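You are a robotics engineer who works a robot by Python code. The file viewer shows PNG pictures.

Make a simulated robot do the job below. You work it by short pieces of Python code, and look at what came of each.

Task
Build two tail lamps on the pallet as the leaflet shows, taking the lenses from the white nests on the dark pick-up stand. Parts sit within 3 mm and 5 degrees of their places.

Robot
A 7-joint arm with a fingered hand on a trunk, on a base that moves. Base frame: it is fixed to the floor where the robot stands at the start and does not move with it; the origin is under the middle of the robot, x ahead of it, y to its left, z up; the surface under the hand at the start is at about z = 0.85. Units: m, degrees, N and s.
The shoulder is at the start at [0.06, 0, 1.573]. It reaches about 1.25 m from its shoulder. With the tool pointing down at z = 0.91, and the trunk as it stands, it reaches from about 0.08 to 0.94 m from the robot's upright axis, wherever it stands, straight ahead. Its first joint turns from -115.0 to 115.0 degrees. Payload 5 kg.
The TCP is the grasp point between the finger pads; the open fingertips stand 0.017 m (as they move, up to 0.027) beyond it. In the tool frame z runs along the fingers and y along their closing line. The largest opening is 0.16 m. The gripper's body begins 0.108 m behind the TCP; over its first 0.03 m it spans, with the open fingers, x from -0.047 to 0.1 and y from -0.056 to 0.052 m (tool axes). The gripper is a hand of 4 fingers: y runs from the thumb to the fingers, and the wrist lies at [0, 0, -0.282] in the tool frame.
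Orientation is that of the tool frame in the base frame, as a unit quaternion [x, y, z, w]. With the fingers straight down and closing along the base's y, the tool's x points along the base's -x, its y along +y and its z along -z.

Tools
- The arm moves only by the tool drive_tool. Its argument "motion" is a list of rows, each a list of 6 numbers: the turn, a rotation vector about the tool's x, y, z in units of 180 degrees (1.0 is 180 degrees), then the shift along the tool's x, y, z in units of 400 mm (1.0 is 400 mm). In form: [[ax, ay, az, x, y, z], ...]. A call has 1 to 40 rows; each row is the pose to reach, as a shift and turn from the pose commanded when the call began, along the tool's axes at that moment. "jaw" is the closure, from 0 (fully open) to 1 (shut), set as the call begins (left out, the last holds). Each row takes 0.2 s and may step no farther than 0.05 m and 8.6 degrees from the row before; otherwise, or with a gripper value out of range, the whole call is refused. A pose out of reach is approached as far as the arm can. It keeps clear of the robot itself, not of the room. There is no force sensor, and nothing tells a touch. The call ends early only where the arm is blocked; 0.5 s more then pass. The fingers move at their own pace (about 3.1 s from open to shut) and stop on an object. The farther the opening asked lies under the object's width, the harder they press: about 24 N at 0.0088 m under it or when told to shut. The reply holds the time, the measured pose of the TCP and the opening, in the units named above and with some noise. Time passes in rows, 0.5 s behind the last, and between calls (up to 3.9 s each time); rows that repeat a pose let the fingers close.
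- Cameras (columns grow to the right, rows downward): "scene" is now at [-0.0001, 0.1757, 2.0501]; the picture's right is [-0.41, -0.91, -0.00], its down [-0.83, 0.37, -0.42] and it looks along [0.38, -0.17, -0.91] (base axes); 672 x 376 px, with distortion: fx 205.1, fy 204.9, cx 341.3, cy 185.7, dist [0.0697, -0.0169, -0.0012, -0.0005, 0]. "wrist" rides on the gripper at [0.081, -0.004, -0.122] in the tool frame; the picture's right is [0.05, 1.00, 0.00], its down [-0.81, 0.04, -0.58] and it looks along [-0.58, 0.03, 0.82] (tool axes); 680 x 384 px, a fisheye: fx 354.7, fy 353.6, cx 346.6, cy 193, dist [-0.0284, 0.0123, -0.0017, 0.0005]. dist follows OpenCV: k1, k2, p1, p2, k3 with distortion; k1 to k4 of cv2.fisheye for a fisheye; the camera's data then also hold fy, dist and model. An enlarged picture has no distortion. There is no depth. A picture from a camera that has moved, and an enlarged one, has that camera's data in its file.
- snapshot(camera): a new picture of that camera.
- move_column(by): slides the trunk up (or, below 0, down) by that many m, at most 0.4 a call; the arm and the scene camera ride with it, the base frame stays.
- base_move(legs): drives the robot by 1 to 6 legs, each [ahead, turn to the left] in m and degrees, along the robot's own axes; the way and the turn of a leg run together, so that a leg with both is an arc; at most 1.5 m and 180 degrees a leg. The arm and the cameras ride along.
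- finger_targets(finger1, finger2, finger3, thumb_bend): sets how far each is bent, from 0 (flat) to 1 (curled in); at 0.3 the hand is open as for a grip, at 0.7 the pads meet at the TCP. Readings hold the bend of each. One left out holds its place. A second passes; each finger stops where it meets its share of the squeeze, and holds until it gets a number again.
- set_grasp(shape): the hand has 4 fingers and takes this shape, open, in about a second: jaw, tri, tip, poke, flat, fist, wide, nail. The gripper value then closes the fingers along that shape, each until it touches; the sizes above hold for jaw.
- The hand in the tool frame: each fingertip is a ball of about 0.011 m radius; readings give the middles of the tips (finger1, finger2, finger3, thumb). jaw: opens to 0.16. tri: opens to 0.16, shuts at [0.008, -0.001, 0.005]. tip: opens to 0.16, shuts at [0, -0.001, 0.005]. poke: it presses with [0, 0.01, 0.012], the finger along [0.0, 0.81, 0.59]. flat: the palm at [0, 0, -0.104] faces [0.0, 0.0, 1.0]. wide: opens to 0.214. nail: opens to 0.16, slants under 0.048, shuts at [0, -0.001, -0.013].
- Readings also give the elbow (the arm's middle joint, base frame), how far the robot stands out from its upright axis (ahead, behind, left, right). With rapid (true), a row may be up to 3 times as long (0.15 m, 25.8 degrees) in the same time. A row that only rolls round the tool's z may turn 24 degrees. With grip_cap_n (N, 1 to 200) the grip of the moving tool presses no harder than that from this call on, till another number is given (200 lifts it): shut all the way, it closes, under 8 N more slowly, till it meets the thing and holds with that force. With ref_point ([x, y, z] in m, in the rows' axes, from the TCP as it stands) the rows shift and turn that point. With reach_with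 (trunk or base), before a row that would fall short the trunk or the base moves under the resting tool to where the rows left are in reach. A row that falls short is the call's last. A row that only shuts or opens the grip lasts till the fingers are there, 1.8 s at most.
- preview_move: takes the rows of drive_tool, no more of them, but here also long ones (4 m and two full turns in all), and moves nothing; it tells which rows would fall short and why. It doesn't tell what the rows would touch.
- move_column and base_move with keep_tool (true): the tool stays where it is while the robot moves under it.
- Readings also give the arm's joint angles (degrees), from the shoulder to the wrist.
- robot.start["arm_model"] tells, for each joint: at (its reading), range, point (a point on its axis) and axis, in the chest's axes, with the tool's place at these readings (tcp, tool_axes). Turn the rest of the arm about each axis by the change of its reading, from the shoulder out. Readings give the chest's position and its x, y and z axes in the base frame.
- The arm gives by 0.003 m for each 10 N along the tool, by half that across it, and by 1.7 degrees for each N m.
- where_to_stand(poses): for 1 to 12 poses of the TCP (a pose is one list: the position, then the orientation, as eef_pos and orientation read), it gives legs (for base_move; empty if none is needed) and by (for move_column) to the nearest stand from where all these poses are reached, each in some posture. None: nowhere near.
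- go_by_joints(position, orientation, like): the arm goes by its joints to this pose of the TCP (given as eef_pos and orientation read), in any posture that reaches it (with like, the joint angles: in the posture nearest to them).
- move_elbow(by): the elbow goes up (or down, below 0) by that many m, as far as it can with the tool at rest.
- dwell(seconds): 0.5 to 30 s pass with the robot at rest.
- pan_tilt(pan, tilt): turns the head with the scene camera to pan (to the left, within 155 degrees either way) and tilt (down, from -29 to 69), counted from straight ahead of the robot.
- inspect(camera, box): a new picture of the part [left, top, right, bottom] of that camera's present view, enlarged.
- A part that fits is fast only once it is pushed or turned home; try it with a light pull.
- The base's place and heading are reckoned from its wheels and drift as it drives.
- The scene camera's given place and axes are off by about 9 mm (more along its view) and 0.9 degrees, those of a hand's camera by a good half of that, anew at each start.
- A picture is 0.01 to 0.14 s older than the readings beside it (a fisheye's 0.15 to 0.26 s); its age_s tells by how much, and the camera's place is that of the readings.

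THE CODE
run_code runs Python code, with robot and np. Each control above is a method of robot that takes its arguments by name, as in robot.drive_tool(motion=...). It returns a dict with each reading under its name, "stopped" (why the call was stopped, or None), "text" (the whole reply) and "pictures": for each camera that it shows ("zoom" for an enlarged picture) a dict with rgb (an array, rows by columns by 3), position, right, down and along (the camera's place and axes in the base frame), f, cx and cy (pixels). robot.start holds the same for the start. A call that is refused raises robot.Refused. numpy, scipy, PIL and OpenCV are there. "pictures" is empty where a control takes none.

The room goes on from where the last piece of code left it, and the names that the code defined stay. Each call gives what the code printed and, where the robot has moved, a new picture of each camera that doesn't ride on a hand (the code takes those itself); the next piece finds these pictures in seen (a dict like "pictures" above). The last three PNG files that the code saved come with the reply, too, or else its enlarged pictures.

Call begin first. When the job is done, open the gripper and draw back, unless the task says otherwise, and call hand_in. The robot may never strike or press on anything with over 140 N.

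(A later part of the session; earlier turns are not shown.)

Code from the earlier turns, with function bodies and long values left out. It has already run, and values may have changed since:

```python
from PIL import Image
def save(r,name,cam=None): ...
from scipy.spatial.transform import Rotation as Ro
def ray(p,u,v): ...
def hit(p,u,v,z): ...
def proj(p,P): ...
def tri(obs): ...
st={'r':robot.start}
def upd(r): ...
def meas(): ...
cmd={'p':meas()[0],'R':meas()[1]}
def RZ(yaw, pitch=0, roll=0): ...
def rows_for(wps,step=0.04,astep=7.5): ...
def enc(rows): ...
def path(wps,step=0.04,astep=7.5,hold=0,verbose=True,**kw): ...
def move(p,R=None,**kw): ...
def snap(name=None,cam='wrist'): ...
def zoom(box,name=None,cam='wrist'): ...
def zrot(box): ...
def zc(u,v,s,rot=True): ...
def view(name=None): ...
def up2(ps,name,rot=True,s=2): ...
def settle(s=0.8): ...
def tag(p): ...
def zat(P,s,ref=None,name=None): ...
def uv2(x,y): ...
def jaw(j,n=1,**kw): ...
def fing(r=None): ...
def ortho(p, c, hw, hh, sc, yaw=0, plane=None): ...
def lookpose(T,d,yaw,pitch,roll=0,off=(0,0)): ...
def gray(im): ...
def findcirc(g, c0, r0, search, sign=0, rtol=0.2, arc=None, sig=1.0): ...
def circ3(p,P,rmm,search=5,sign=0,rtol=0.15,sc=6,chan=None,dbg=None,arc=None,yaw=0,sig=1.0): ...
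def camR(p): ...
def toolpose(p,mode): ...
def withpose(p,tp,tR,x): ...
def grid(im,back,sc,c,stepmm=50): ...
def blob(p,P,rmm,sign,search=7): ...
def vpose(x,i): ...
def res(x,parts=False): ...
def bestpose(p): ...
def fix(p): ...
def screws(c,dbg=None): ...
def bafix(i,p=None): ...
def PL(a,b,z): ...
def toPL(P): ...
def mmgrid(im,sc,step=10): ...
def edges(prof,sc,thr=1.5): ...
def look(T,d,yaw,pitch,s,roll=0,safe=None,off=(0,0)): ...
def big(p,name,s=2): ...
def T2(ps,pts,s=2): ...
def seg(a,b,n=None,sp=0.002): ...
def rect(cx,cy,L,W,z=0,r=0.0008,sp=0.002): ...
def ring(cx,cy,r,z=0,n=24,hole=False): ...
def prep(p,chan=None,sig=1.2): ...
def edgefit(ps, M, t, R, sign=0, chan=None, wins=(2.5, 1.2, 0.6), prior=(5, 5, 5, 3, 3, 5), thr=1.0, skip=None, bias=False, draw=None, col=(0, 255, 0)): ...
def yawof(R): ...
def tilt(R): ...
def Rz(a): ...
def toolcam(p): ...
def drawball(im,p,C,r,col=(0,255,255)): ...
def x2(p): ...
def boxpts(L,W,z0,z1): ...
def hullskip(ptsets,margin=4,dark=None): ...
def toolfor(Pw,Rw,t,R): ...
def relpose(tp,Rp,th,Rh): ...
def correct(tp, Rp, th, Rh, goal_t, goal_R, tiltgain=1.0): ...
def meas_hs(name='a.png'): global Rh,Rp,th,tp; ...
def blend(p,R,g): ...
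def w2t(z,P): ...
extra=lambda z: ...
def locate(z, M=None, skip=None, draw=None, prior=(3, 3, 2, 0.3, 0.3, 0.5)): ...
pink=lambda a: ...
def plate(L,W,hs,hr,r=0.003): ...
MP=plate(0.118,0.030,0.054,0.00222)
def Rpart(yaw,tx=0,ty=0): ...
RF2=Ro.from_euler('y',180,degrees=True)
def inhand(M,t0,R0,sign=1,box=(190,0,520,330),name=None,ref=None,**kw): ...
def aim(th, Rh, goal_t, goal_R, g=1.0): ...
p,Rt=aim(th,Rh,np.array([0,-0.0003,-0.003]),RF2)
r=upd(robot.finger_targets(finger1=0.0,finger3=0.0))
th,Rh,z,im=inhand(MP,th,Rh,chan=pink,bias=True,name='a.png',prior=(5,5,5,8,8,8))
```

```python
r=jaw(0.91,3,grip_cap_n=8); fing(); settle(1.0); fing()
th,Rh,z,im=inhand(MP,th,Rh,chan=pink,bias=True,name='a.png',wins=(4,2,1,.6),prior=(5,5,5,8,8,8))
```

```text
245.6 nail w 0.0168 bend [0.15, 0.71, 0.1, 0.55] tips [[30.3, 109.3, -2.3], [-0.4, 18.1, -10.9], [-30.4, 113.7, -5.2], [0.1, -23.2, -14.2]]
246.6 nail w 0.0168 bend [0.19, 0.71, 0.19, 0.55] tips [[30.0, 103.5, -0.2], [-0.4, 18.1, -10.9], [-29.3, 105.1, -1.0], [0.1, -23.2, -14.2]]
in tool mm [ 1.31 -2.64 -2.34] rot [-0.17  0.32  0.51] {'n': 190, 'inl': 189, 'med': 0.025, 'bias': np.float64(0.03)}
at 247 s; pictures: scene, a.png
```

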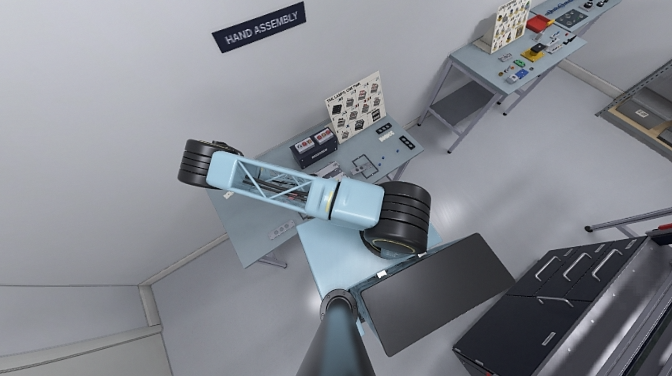

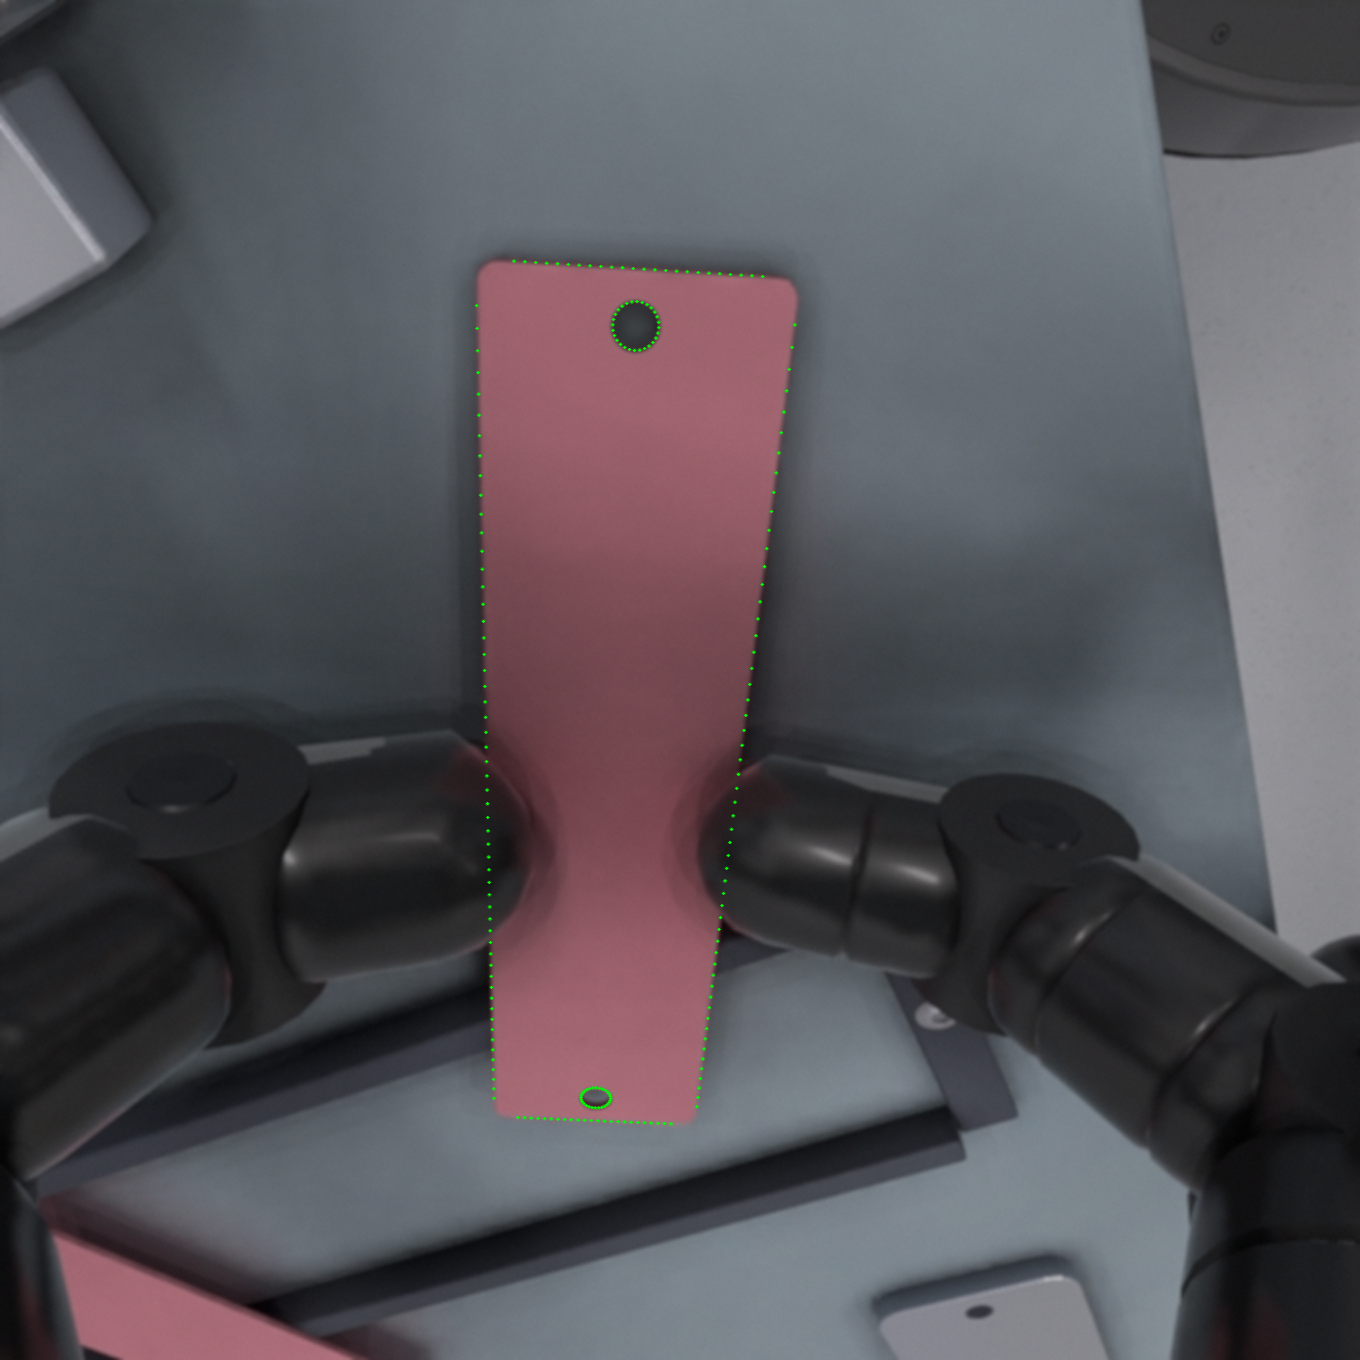

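```python
for cap in (3,2,1.2):
    r=jaw(0.91,3,grip_cap_n=cap); settle(1.5); print(cap,end=' '); fing(); settle(1.5); fing()
th,Rh,z,im=inhand(MP,th,Rh,chan=pink,bias=True,wins=(4,2,1,.6),prior=(5,5,5,8,8,8))
w=view('w.png')
```

```text
3 249.2 nail w 0.0168 bend [0.15, 0.71, 0.14, 0.55] tips [[30.1, 109.4, -4.2], [-0.4, 18.1, -10.9], [-29.8, 110.6, -3.9], [0.1, -23.2, -14.2]]
250.7 nail w 0.0168 bend [0.15, 0.71, 0.14, 0.55] tips [[30.1, 109.4, -4.2], [-0.4, 18.1, -10.9], [-29.8, 110.6, -3.9], [0.1, -23.2, -14.2]]
2 253.1 nail w 0.0168 bend [0.1, 0.71, 0.1, 0.55] tips [[30.5, 115.9, -7.3], [-0.4, 18.1, -10.9], [-29.7, 114.8, -7.5], [0.1, -23.2, -14.2]]
254.6 nail w 0.0168 bend [0.1, 0.71, 0.1, 0.55] tips [[30.5, 115.9, -7.3], [-0.4, 18.1, -10.9], [-29.7, 114.8, -7.5], [0.1, -23.2, -14.2]]
1.2 257.2 nail w 0.0169 bend [0.07, 0.71, 0.07, 0.55] tips [[29.4, 117.9, -8.5], [-0.4, 18.1, -10.9], [-30.4, 119.3, -8.9], [0.1, -23.2, -14.2]]
258.7 nail w 0.0169 bend [0.07, 0.71, 0.07, 0.55] tips [[29.4, 117.9, -8.5], [-0.4, 18.1, -10.9], [-30.4, 119.3, -8.9], [0.1, -23.2, -14.2]]
in tool mm [ 1.32 -2.58 -2.37] rot [-0.12  0.33  0.5 ] {'n': 192, 'inl': 189, 'med': 0.022, 'bias': np.float64(0.02)}
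at 259 s; pictures: scene, w.png
```

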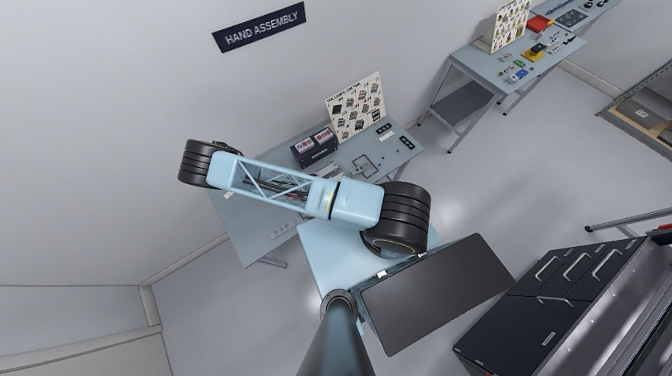

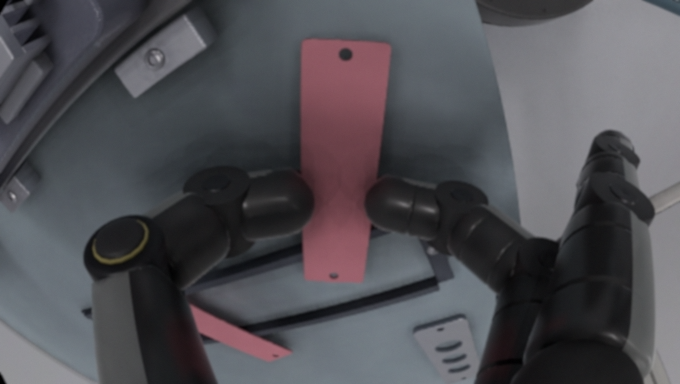

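```python
r=jaw(0.91,2,grip_cap_n=3); settle(0.8)
move(cmd['p']+[0,0,0.008],step=0.004,verbose=False); move(cmd['p']+[0,0,0.024],step=0.008); settle(); fing()
th,Rh,z,im=inhand(MP,th,Rh,chan=pink,bias=True,name='a.png',wins=(4,2,1,.6),prior=(5,5,5,8,8,8))
```

```text
t 262.1 pos [0.4159 0.1537 0.8861] err mm [ 0.1 -0.3  0.7] rot err [ 0.23 -0.25  0.21] w 0.0151
262.9 nail w 0.0151 bend [0.05, 0.72, 0.02, 0.57] tips [[30.8, 120.2, -10.2], [-0.2, 17.2, -11.6], [-30.4, 124.7, -14.3], [0.1, -19.8, -14.0]]
in tool mm [ 3.15 -5.48 -6.9 ] rot [-17.64   4.08   2.7 ] {'n': 40, 'inl': 32, 'med': 0.02, 'bias': np.float64(-0.12)}
at 263 s; pictures: scene, a.png
```

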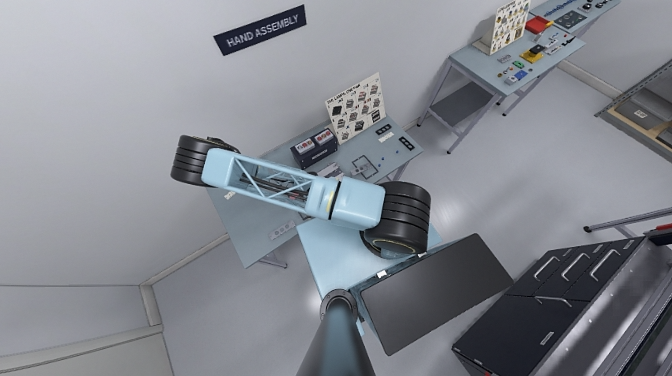

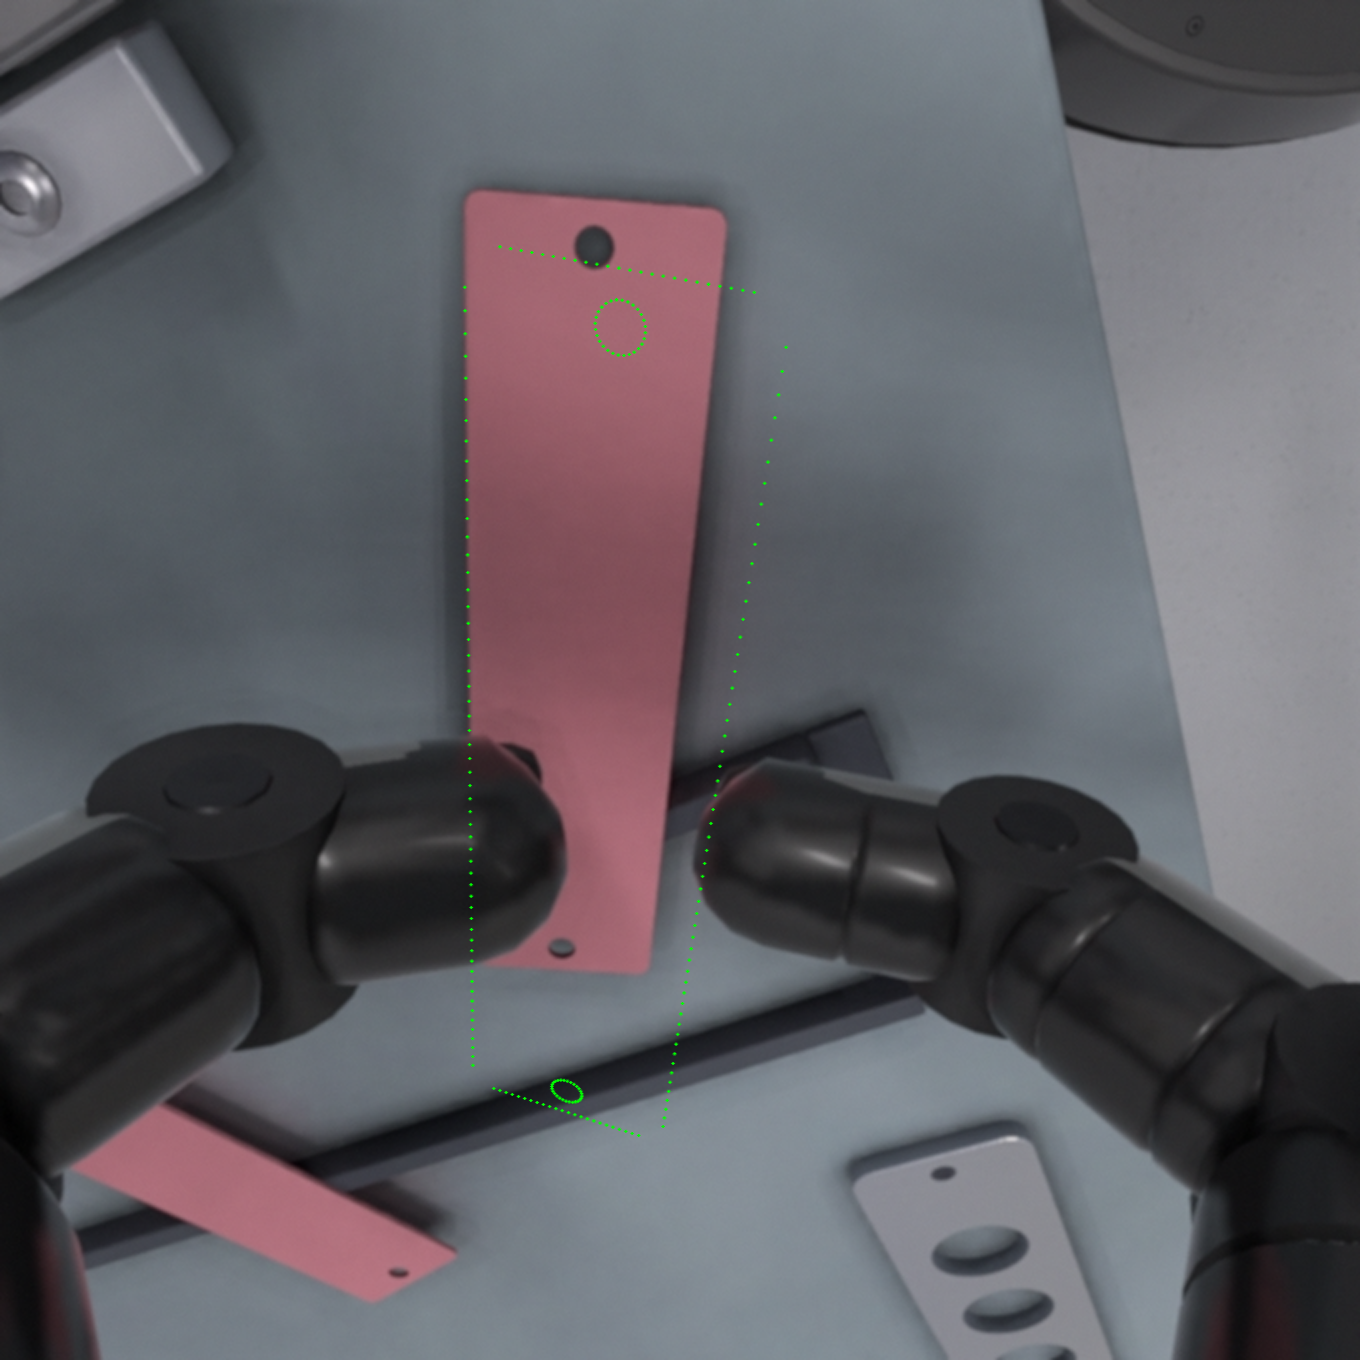

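```python
jaw(0.75,2,grip_cap_n=5); settle(0.5); fing()
th,Rh,z,im=inhand(MP,[0.0013,-0.008,0.029],RF2,chan=pink,bias=True,name='a.png',wins=(6,4,2,1,.6),prior=(8,8,8,5,5,8))
print('world',z['tp']+z['tR'].apply(th),tilt(z['tR']*Rh))
p,Rt=aim(th,Rh,np.array([0,-0.0008,-0.003]),RF2)
move(p+[0,0,0.008],Rt,step=0.01,verbose=False); move(p,Rt,step=0.003); settle()
th=np.array([0,-0.0008,-0.003]); Rh=RF2
for dz in (0,1.5,3,4.5,6):
    move(p-[0,0,dz/1000],Rt,verbose=False); settle(0.6)
    th,Rh,z,im=inhand(MP,th,Rh,chan=pink,bias=True); print(dz,cmd['p'][2],meas()[0][2]); fing()
low=min((z['tR']*Rh).apply([sx*.058,sy*.014,0])[2] for sx in(1,-1) for sy in(1,-1)); print('lowest top corner below centre',low)
Image.fromarray(im).save('b.png')
```

```text
264.9 nail w 0.0399 bend [0.06, 0.65, 0.02, 0.5] tips [[29.9, 118.4, -9.1], [0.0, 29.5, -12.5], [-30.4, 124.7, -14.3], [0.0, -32.8, -14.3]]
in tool mm [ 2.82 -8.5  28.86] rot [-0.17  0.36  1.46] {'n': 214, 'inl': 213, 'med': 0.026, 'bias': np.float64(0.05)}
world [0.4234 0.1513 0.8565] [4.7595 2.5681]
t 267.1 pos [0.4225 0.1525 0.853 ] err mm [ 0.6  0.5 -0.2] rot err [ 0.12 -0.03 -0.05] w 0.0399
in tool mm [ 0.18 -1.72 -2.88] rot [ 0.09 -0.11 -0.25] {'n': 214, 'inl': 214, 'med': 0.026, 'bias': np.float64(0.04)}
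0 0.8531587842747373 0.8529
268.8 nail w 0.0399 bend [0.02, 0.65, 0.02, 0.5] tips [[29.9, 123.4, -13.1], [0.0, 29.5, -12.5], [-30.4, 124.7, -14.3], [0.0, -32.8, -14.3]]
in tool mm [ 0.46 -1.58 -4.48] rot [ 0.05 -0.11 -0.25] {'n': 214, 'inl': 214, 'med': 0.023, 'bias': np.float64(0.04)}
1.5 0.8516587842747374 0.8512
269.9 nail w 0.0399 bend [0.02, 0.65, 0.02, 0.5] tips [[29.9, 123.4, -13.1], [0.0, 29.5, -12.5], [-30.4, 124.7, -14.3], [0.0, -32.8, -14.3]]
in tool mm [ 0.74 -1.39 -5.92] rot [-0.   -0.08 -0.25] {'n': 214, 'inl': 214, 'med': 0.027, 'bias': np.float64(0.03)}
3 0.8501587842747373 0.8513
271.0 nail w 0.0396 bend [0.02, 0.65, 0.02, 0.5] tips [[29.9, 123.4, -13.1], [0.0, 29.5, -12.5], [-30.4, 124.7, -14.3], [0.0, -32.8, -14.3]]
in tool mm [ 0.09 -0.24 -7.13] rot [-0.1  -0.1  -0.19] {'n': 214, 'inl': 214, 'med': 0.024, 'bias': np.float64(0.03)}
4.5 0.8486587842747374 0.8488
272.1 nail w 0.0397 bend [0.02, 0.65, 0.02, 0.5] tips [[29.9, 123.4, -13.1], [0.0, 29.5, -12.5], [-30.4, 124.7, -14.3], [-0.2, -32.3, -14.6]]
in tool mm [ 0.14 -0.43 -7.17] rot [-0.31 -0.12 -0.22] {'n': 214, 'inl': 214, 'med': 0.022, 'bias': np.float64(0.03)}
6 0.8471587842747373 0.8489
273.0 nail w 0.0401 bend [0.02, 0.65, 0.02, 0.5] tips [[29.9, 123.4, -13.1], [0.0, 29.5, -12.5], [-30.4, 124.7, -14.3], [-0.2, -32.3, -14.6]]
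lowest top corner below centre -0.005289363538168472
at 273 s; pictures: scene, a.png, b.png
```

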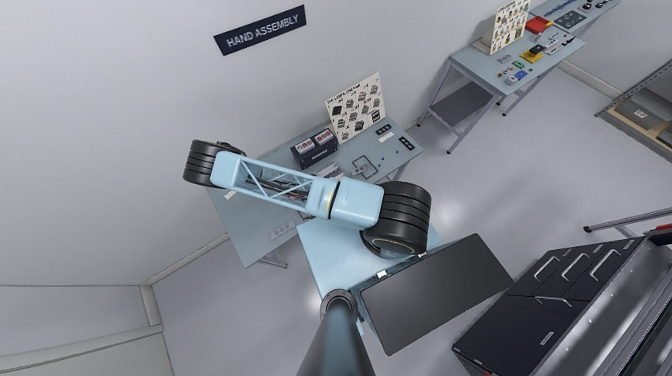

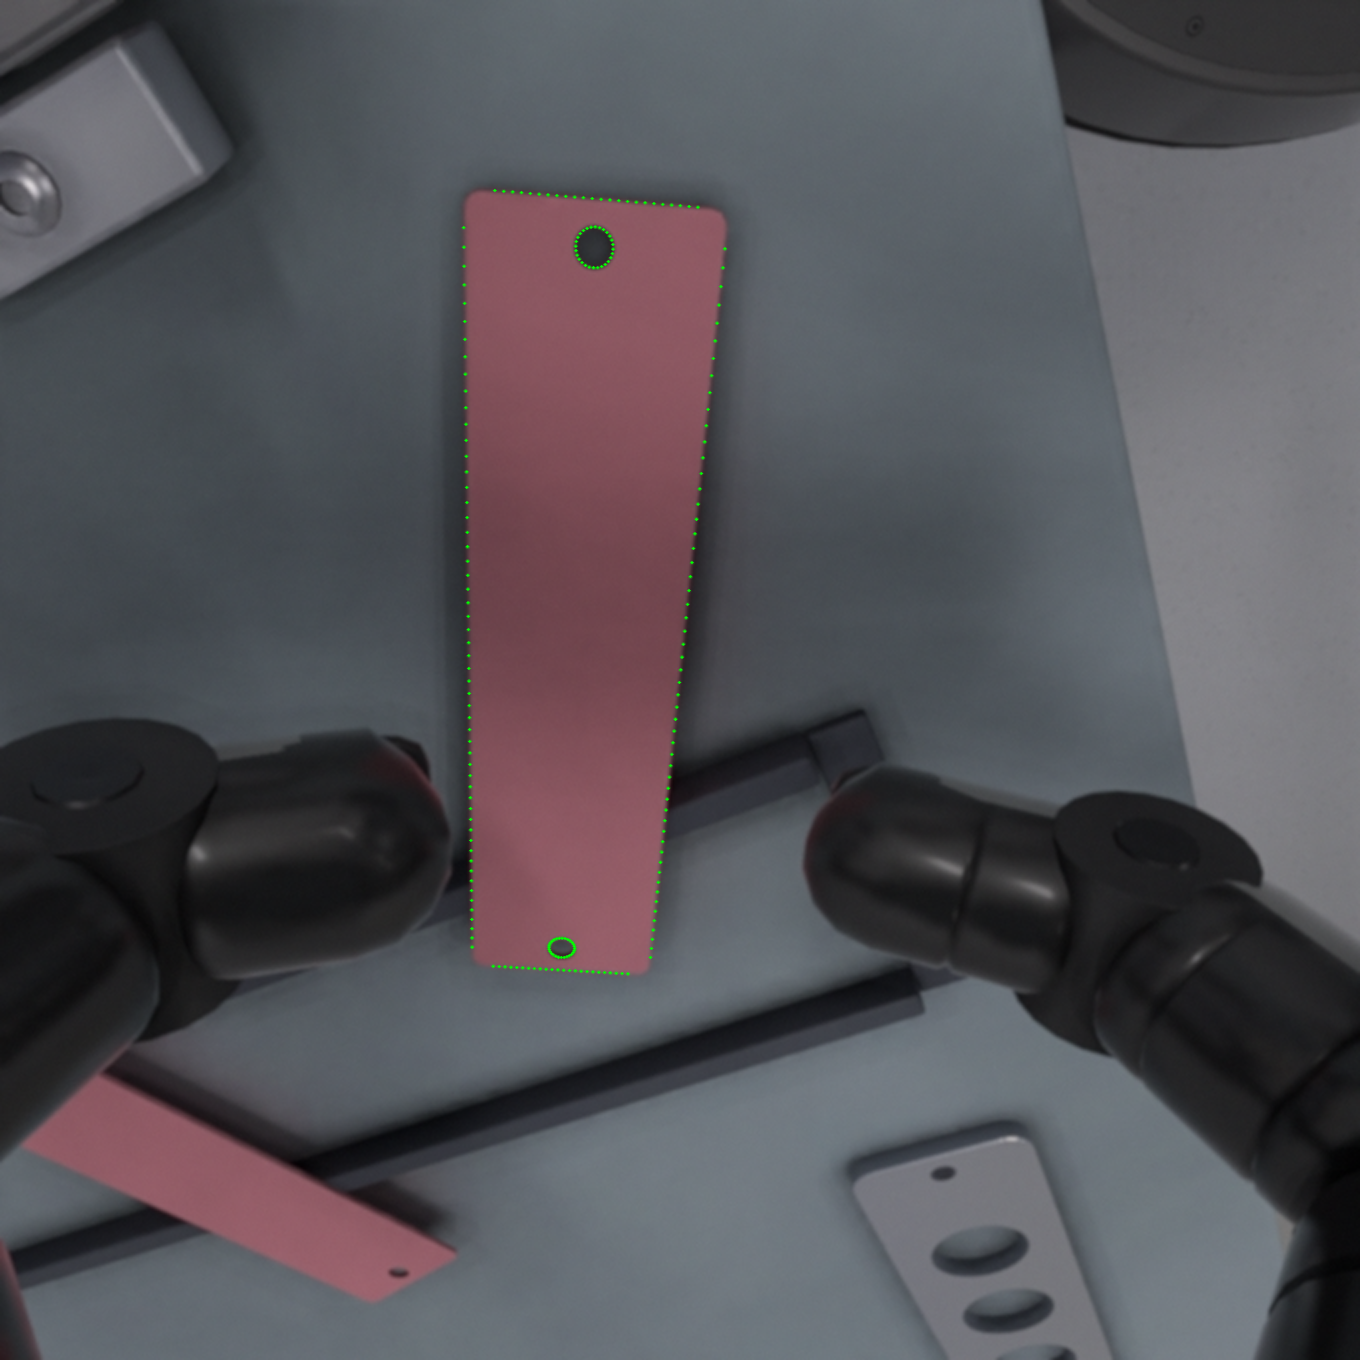

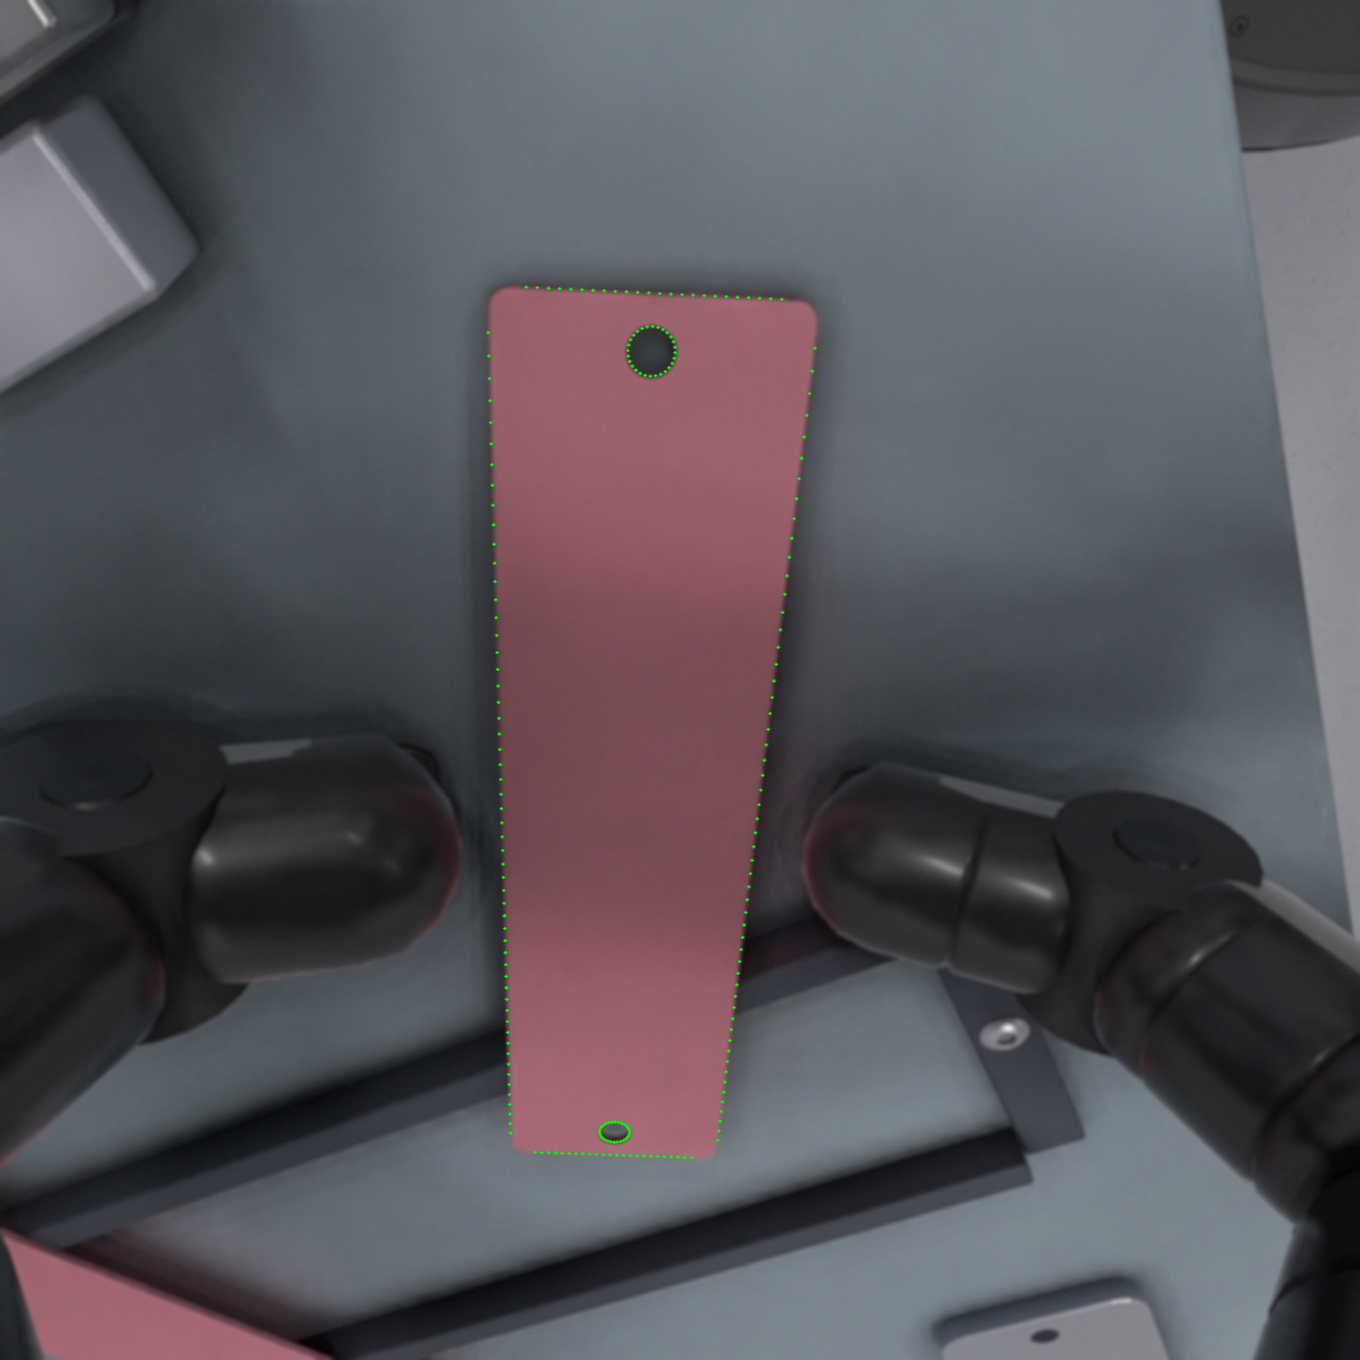

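```python
move(p-[0,0,0.0025],Rt,verbose=False); settle(0.6)
th,Rh,z,im=inhand(MP,th,Rh,chan=pink,bias=True,wins=(4,2,1,.6))
r=jaw(1.0,3,grip_cap_n=5); settle(1.0); fing()
th,Rh,z,im=inhand(MP,th,Rh,chan=pink,bias=True,wins=(5,2.5,1.2,.6),prior=(5,5,5,8,8,8)); ims=[im]
for dz in (2,2,4):
    move(cmd['p']+[0,0,dz/1000],step=0.002,verbose=False); settle(0.6); fing()
    th,Rh,z,im=inhand(MP,th,Rh,chan=pink,bias=True,wins=(5,2.5,1.2,.6),prior=(5,5,5,8,8,8)); ims.append(im)
Image.fromarray(np.hstack([ims[0][200:1200,300:980],ims[-1][200:1200,300:980]])).save('a.png')
```

```text
in tool mm [-0.33 -1.49 -5.02] rot [-0.11 -0.16 -0.25] {'n': 214, 'inl': 214, 'med': 0.027, 'bias': np.float64(0.04)}
277.2 nail w 0.0184 bend [0.2, 0.72, 0.21, 0.54] tips [[30.3, 103.9, 1.0], [-0.4, 17.0, -13.0], [-30.3, 101.6, 0.7], [-0.1, -24.1, -15.4]]
in tool mm [-0.38 -2.45 -3.83] rot [ 0.22 -0.05 -0.28] {'n': 190, 'inl': 189, 'med': 0.025, 'bias': np.float64(0.03)}
278.3 nail w 0.0153 bend [0.23, 0.72, 0.21, 0.55] tips [[29.7, 99.9, 1.4], [-0.1, 16.5, -12.2], [-30.3, 101.6, 0.7], [-0.4, -23.3, -13.9]]
in tool mm [-0.31 -2.28 -3.26] rot [ 0.15 -0.09 -0.23] {'n': 189, 'inl': 187, 'med': 0.026, 'bias': np.float64(0.03)}
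279.4 nail w 0.0147 bend [0.23, 0.72, 0.22, 0.55] tips [[29.7, 99.9, 1.4], [-0.1, 16.5, -12.2], [-30.1, 102.0, 1.5], [-0.4, -23.3, -13.9]]
in tool mm [-0.3  -2.42 -3.1 ] rot [-0.22 -0.08 -0.23] {'n': 189, 'inl': 185, 'med': 0.025, 'bias': np.float64(0.03)}
280.7 nail w 0.0147 bend [0.23, 0.72, 0.23, 0.55] tips [[29.7, 99.9, 1.4], [-0.1, 16.5, -12.2], [-29.8, 99.6, 1.8], [-0.4, -23.3, -13.9]]
in tool mm [-0.27 -2.43 -3.1 ] rot [-0.24 -0.11 -0.23] {'n': 190, 'inl': 186, 'med': 0.027, 'bias': np.float64(0.04)}
at 281 s; pictures: scene, a.png
```

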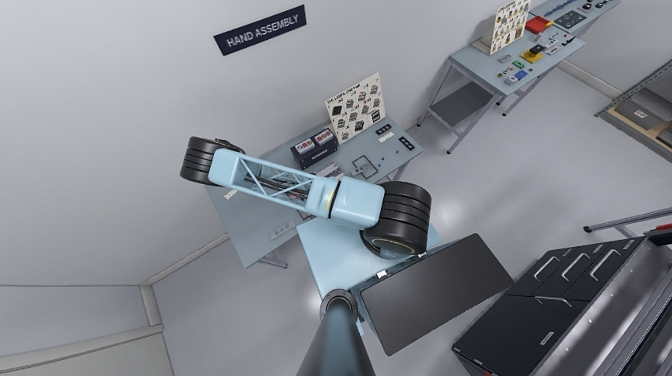

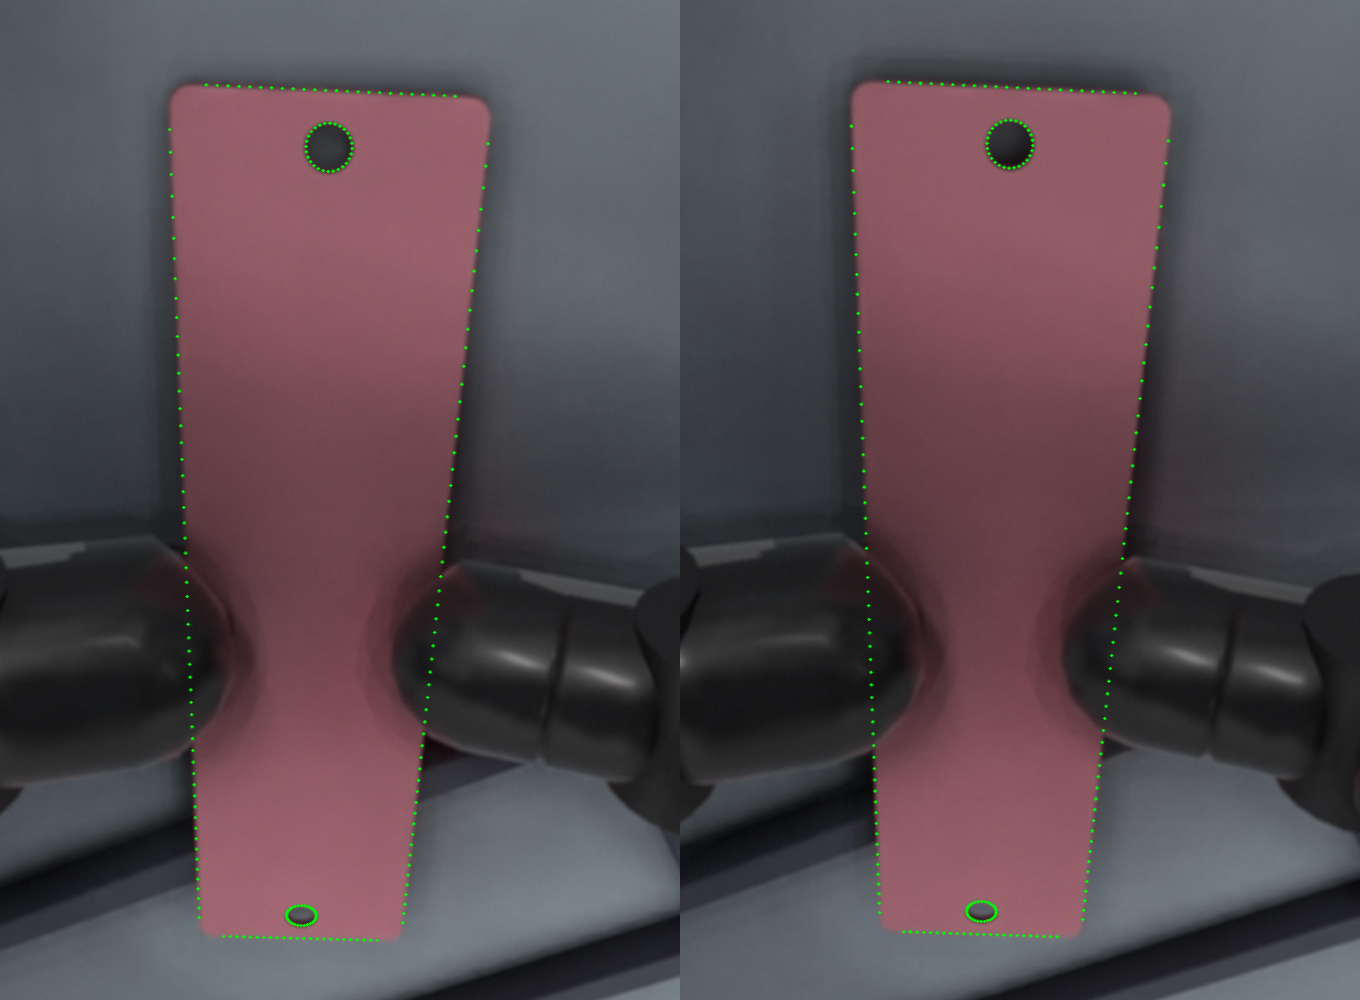

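```python
r=jaw(1.0,3,grip_cap_n=1.5); settle(2.0); fing()
th,Rh,z,im=inhand(MP,th,Rh,chan=pink,bias=True,wins=(5,2.5,1.2,.6),prior=(5,5,5,8,8,8))
move(cmd['p']+[0,0,0.003],step=0.003,verbose=False); settle(3.0); fing()
th,Rh,z,im=inhand(MP,th,Rh,chan=pink,bias=True,wins=(5,2.5,1.2,.6),prior=(5,5,5,8,8,8),name='a.png')
```

```text
283.8 nail w 0.0103 bend [0.08, 0.73, 0.08, 0.57] tips [[30.7, 118.3, -9.1], [0.8, 14.6, -11.9], [-30.0, 117.4, -9.1], [-0.2, -20.2, -13.7]]
in tool mm [-0.3  -4.43 -1.84] rot [-3.52 -0.27 -0.23] {'n': 186, 'inl': 186, 'med': 0.024, 'bias': np.float64(0.04)}
287.4 nail w 0.0082 bend [0.08, 0.73, 0.08, 0.58] tips [[30.7, 118.3, -9.1], [0.2, 13.5, -11.7], [-30.0, 117.4, -9.1], [0.3, -19.3, -14.1]]
in tool mm [-0.27 -5.47 -1.77] rot [-4.15 -0.26 -0.23] {'n': 187, 'inl': 185, 'med': 0.021, 'bias': np.float64(0.04)}
at 287 s; pictures: scene, a.png
```

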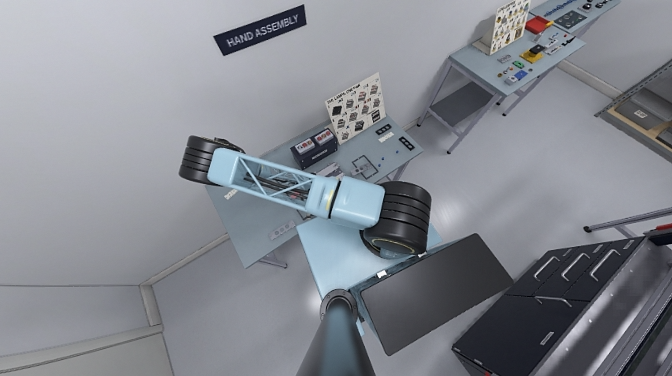

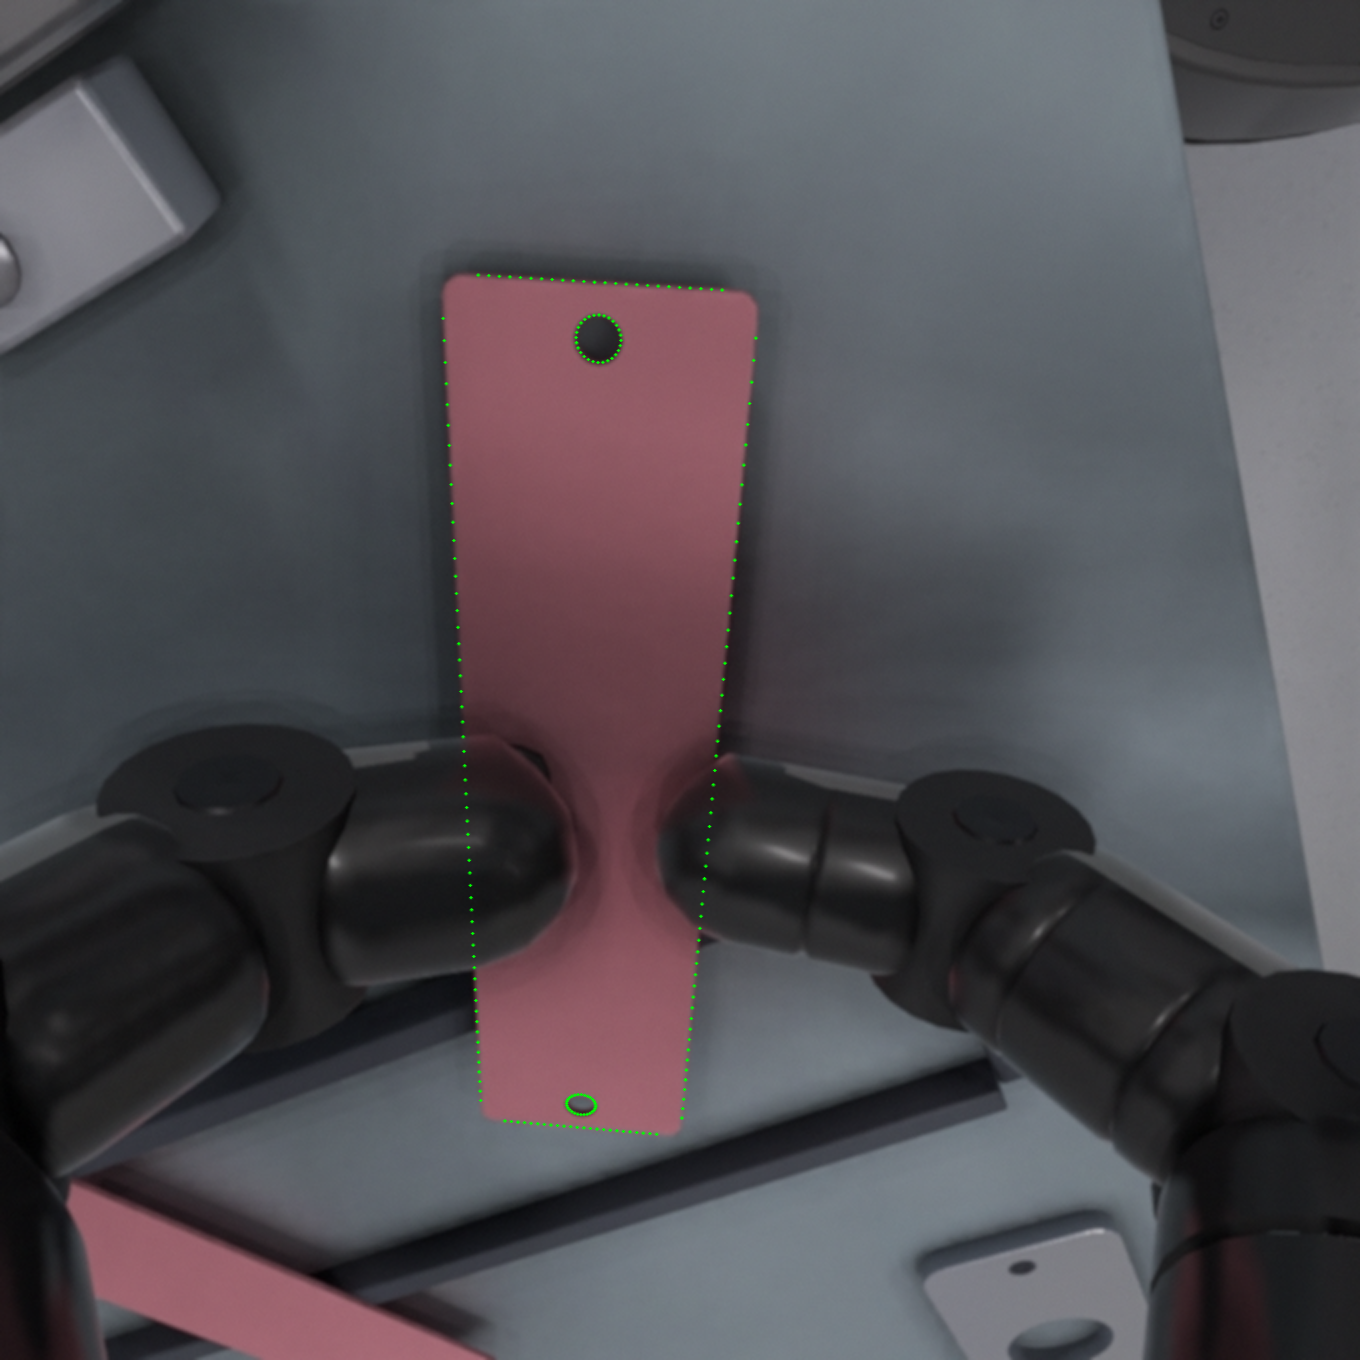

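```python
print(cmd['p'],z['tp']+z['tR'].apply(th))
dz=(z['tp']+z['tR'].apply(th))[2]-0.8567
move(cmd['p']-[0,0,dz],step=0.003); jaw(0.72,2,grip_cap_n=5); settle(0.5); fing()
move(cmd['p']+[0,0,0.01],step=0.005,verbose=False); move(cmd['p']+[0,0,0.04],verbose=False); settle()
th,Rh,z,im=inhand(MP,[0,-0.006,0.048],RF2,chan=pink,bias=True,name='a.png',wins=(8,4,2,1,.6),prior=(8,8,8,5,5,8))
PBt=z['tp']+z['tR'].apply(th); RB=z['tR']*Rh; print(PBt,yawof(RB),tilt(RB))
```

```text
[0.4219 0.152  0.8617] [0.4273 0.1512 0.8631]
t 288.3 pos [0.4221 0.1516 0.8559] err mm [ 0.2 -0.4  0.7] rot err [ 0.12 -0.03 -0.05] w 0.0082
289.9 nail w 0.0472 bend [0.01, 0.63, 0.01, 0.46] tips [[29.6, 125.0, -15.5], [0.0, 33.3, -10.9], [-30.0, 125.4, -14.9], [0.0, -35.8, -12.9]]
in tool mm [ 2.91 -3.4  48.71] rot [ 0.29 -0.23 -2.36] {'n': 214, 'inl': 207, 'med': 0.025, 'bias': np.float64(0.08)}
[0.4228 0.1533 0.8559] 73.60270514186723 [4.9559 2.0848]
at 292 s; pictures: scene, a.png
```

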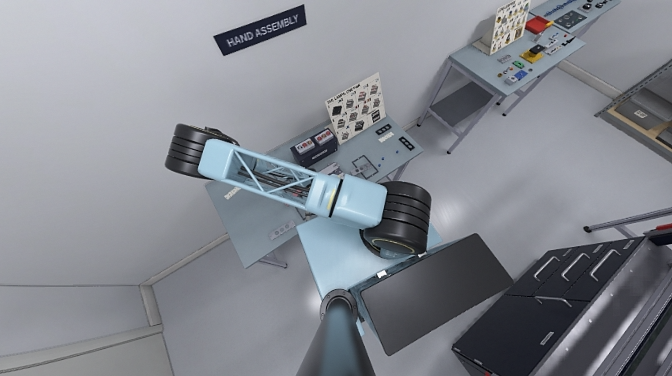

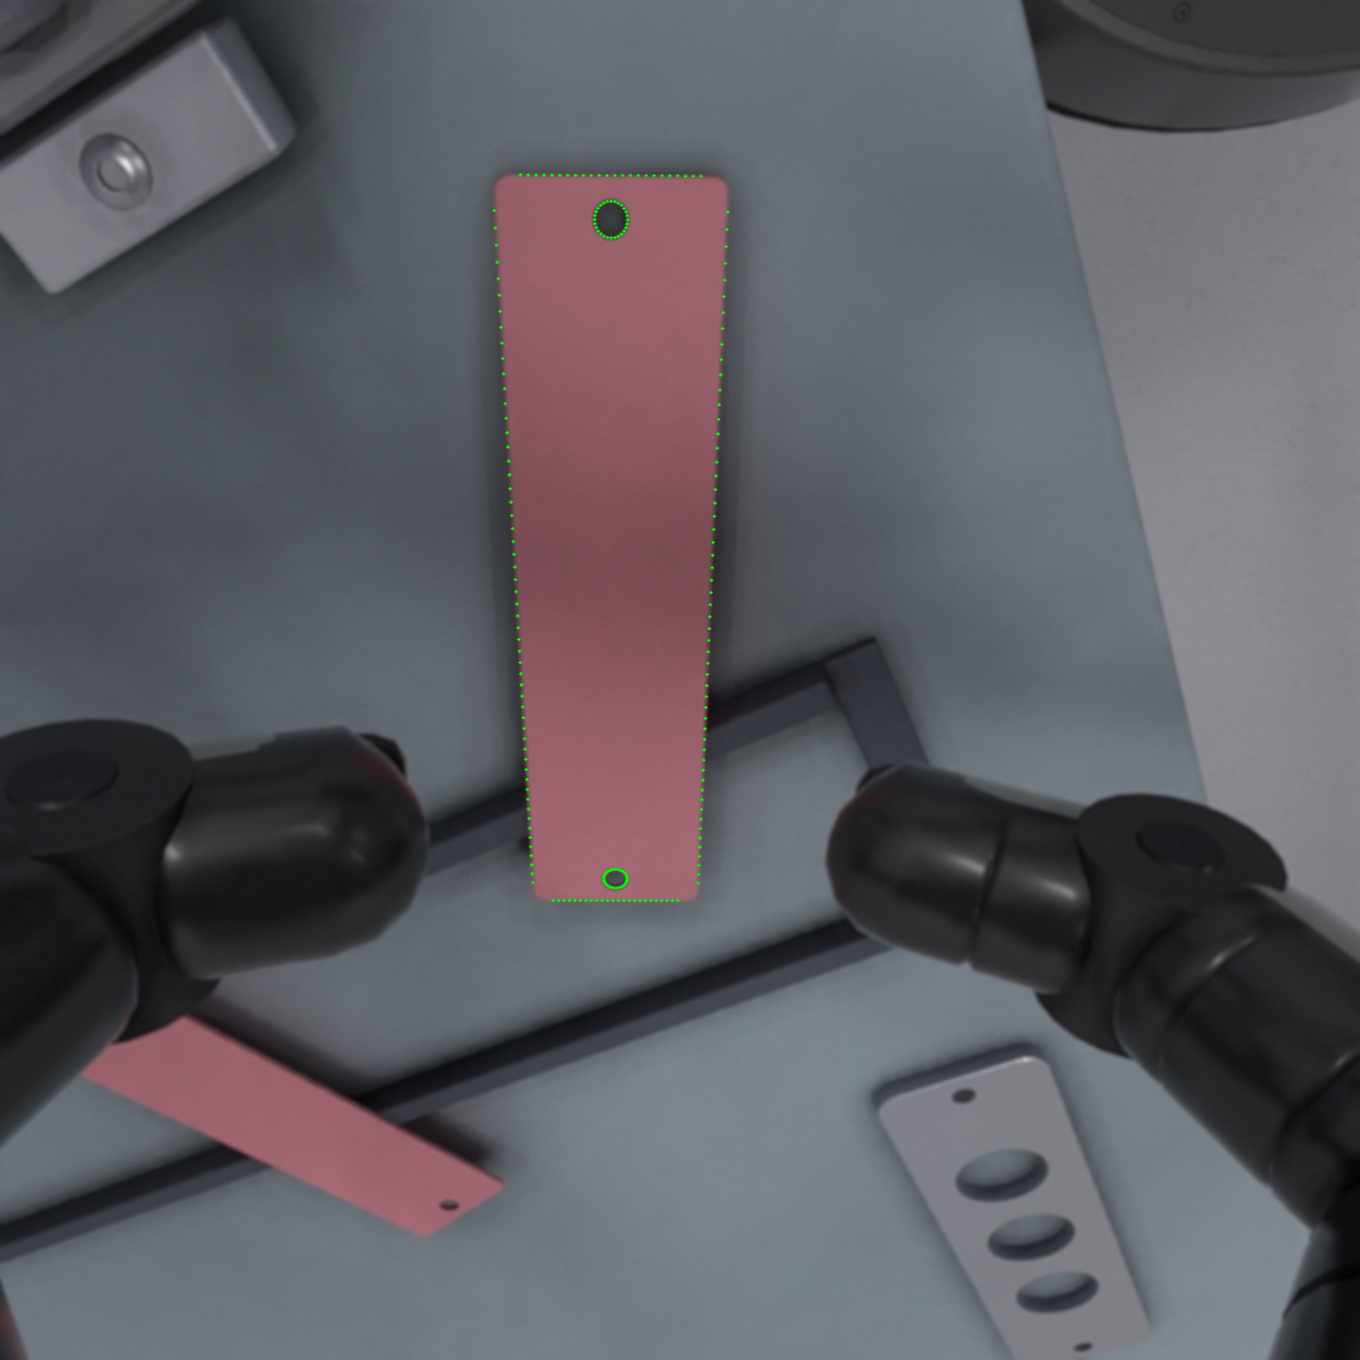

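```python
move(cmd['p']+[0,0,0.05],verbose=False); move([0.52,0.25,0.96],RZ(118)); print(st['r']['joint angles'],st['r']['elbow'])
for sh in ('tip','tri'):
    r=upd(robot.set_grasp(shape=sh))
    for j in (0.5,0.75,0.82,0.87): jaw(j,2,grip_cap_n=8); settle(0.5); print(j,end=' '); fing()
w=view('w.png')
```

```text
t 295.0 pos [0.5209 0.2507 0.9606] err mm [0.9 0.7 0.6] rot err [ 0.1  -0.06  0.41] w 0.0471
[-58.3, 75.6, -32.4, 112.4, -80.9, -31.7, -79.6] [0.3396, 0.407, 1.6406]
0.5 299.1 tip w 0.0805 bend [0.01, 0.5, 0.01, 0.5] tips [[30.3, 124.0, -13.4], [-0.6, 50.2, 5.8], [-29.6, 123.6, -14.2], [-0.1, -52.9, 4.3]]
0.75 301.3 tip w 0.0404 bend [0.02, 0.6, 0.02, 0.6] tips [[29.2, 123.6, -15.2], [0.3, 30.1, 6.2], [-30.6, 122.6, -12.9], [0.7, -33.1, 4.1]]
0.82 303.1 tip w 0.0291 bend [0.01, 0.63, 0.01, 0.62] tips [[30.1, 124.3, -14.8], [0.0, 25.6, 6.7], [-29.8, 125.5, -14.5], [0.1, -27.4, 3.8]]
0.87 305.1 tip w 0.0199 bend [0.01, 0.65, 0.08, 0.65] tips [[30.1, 124.3, -14.8], [-0.1, 20.4, 5.6], [-30.8, 115.4, -6.3], [0.2, -23.2, 3.9]]
0.5 309.3 tri w 0.0804 bend [0.5, 0.5, 0.01, 0.49] tips [[30.4, 50.1, 6.1], [-0.4, 49.8, 5.9], [-29.7, 125.0, -15.5], [-0.8, -52.6, 5.1]]
0.75 311.9 tri w 0.0395 bend [0.6, 0.6, 0.03, 0.6] tips [[30.1, 30.8, 6.6], [0.1, 29.5, 6.5], [-30.2, 122.0, -12.2], [-0.2, -31.7, 4.1]]
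0.82 313.3 tri w 0.0294 bend [0.63, 0.63, 0.02, 0.62] tips [[29.8, 25.4, 7.6], [-0.2, 24.9, 7.1], [-30.9, 123.4, -13.8], [-0.2, -28.4, 3.8]]
0.87 315.2 tri w 0.0209 bend [0.65, 0.65, 0.02, 0.65] tips [[29.8, 21.8, 5.5], [0.6, 19.9, 6.0], [-29.6, 123.9, -14.7], [-1.1, -22.6, 4.2]]
at 315 s; pictures: scene, w.png
```

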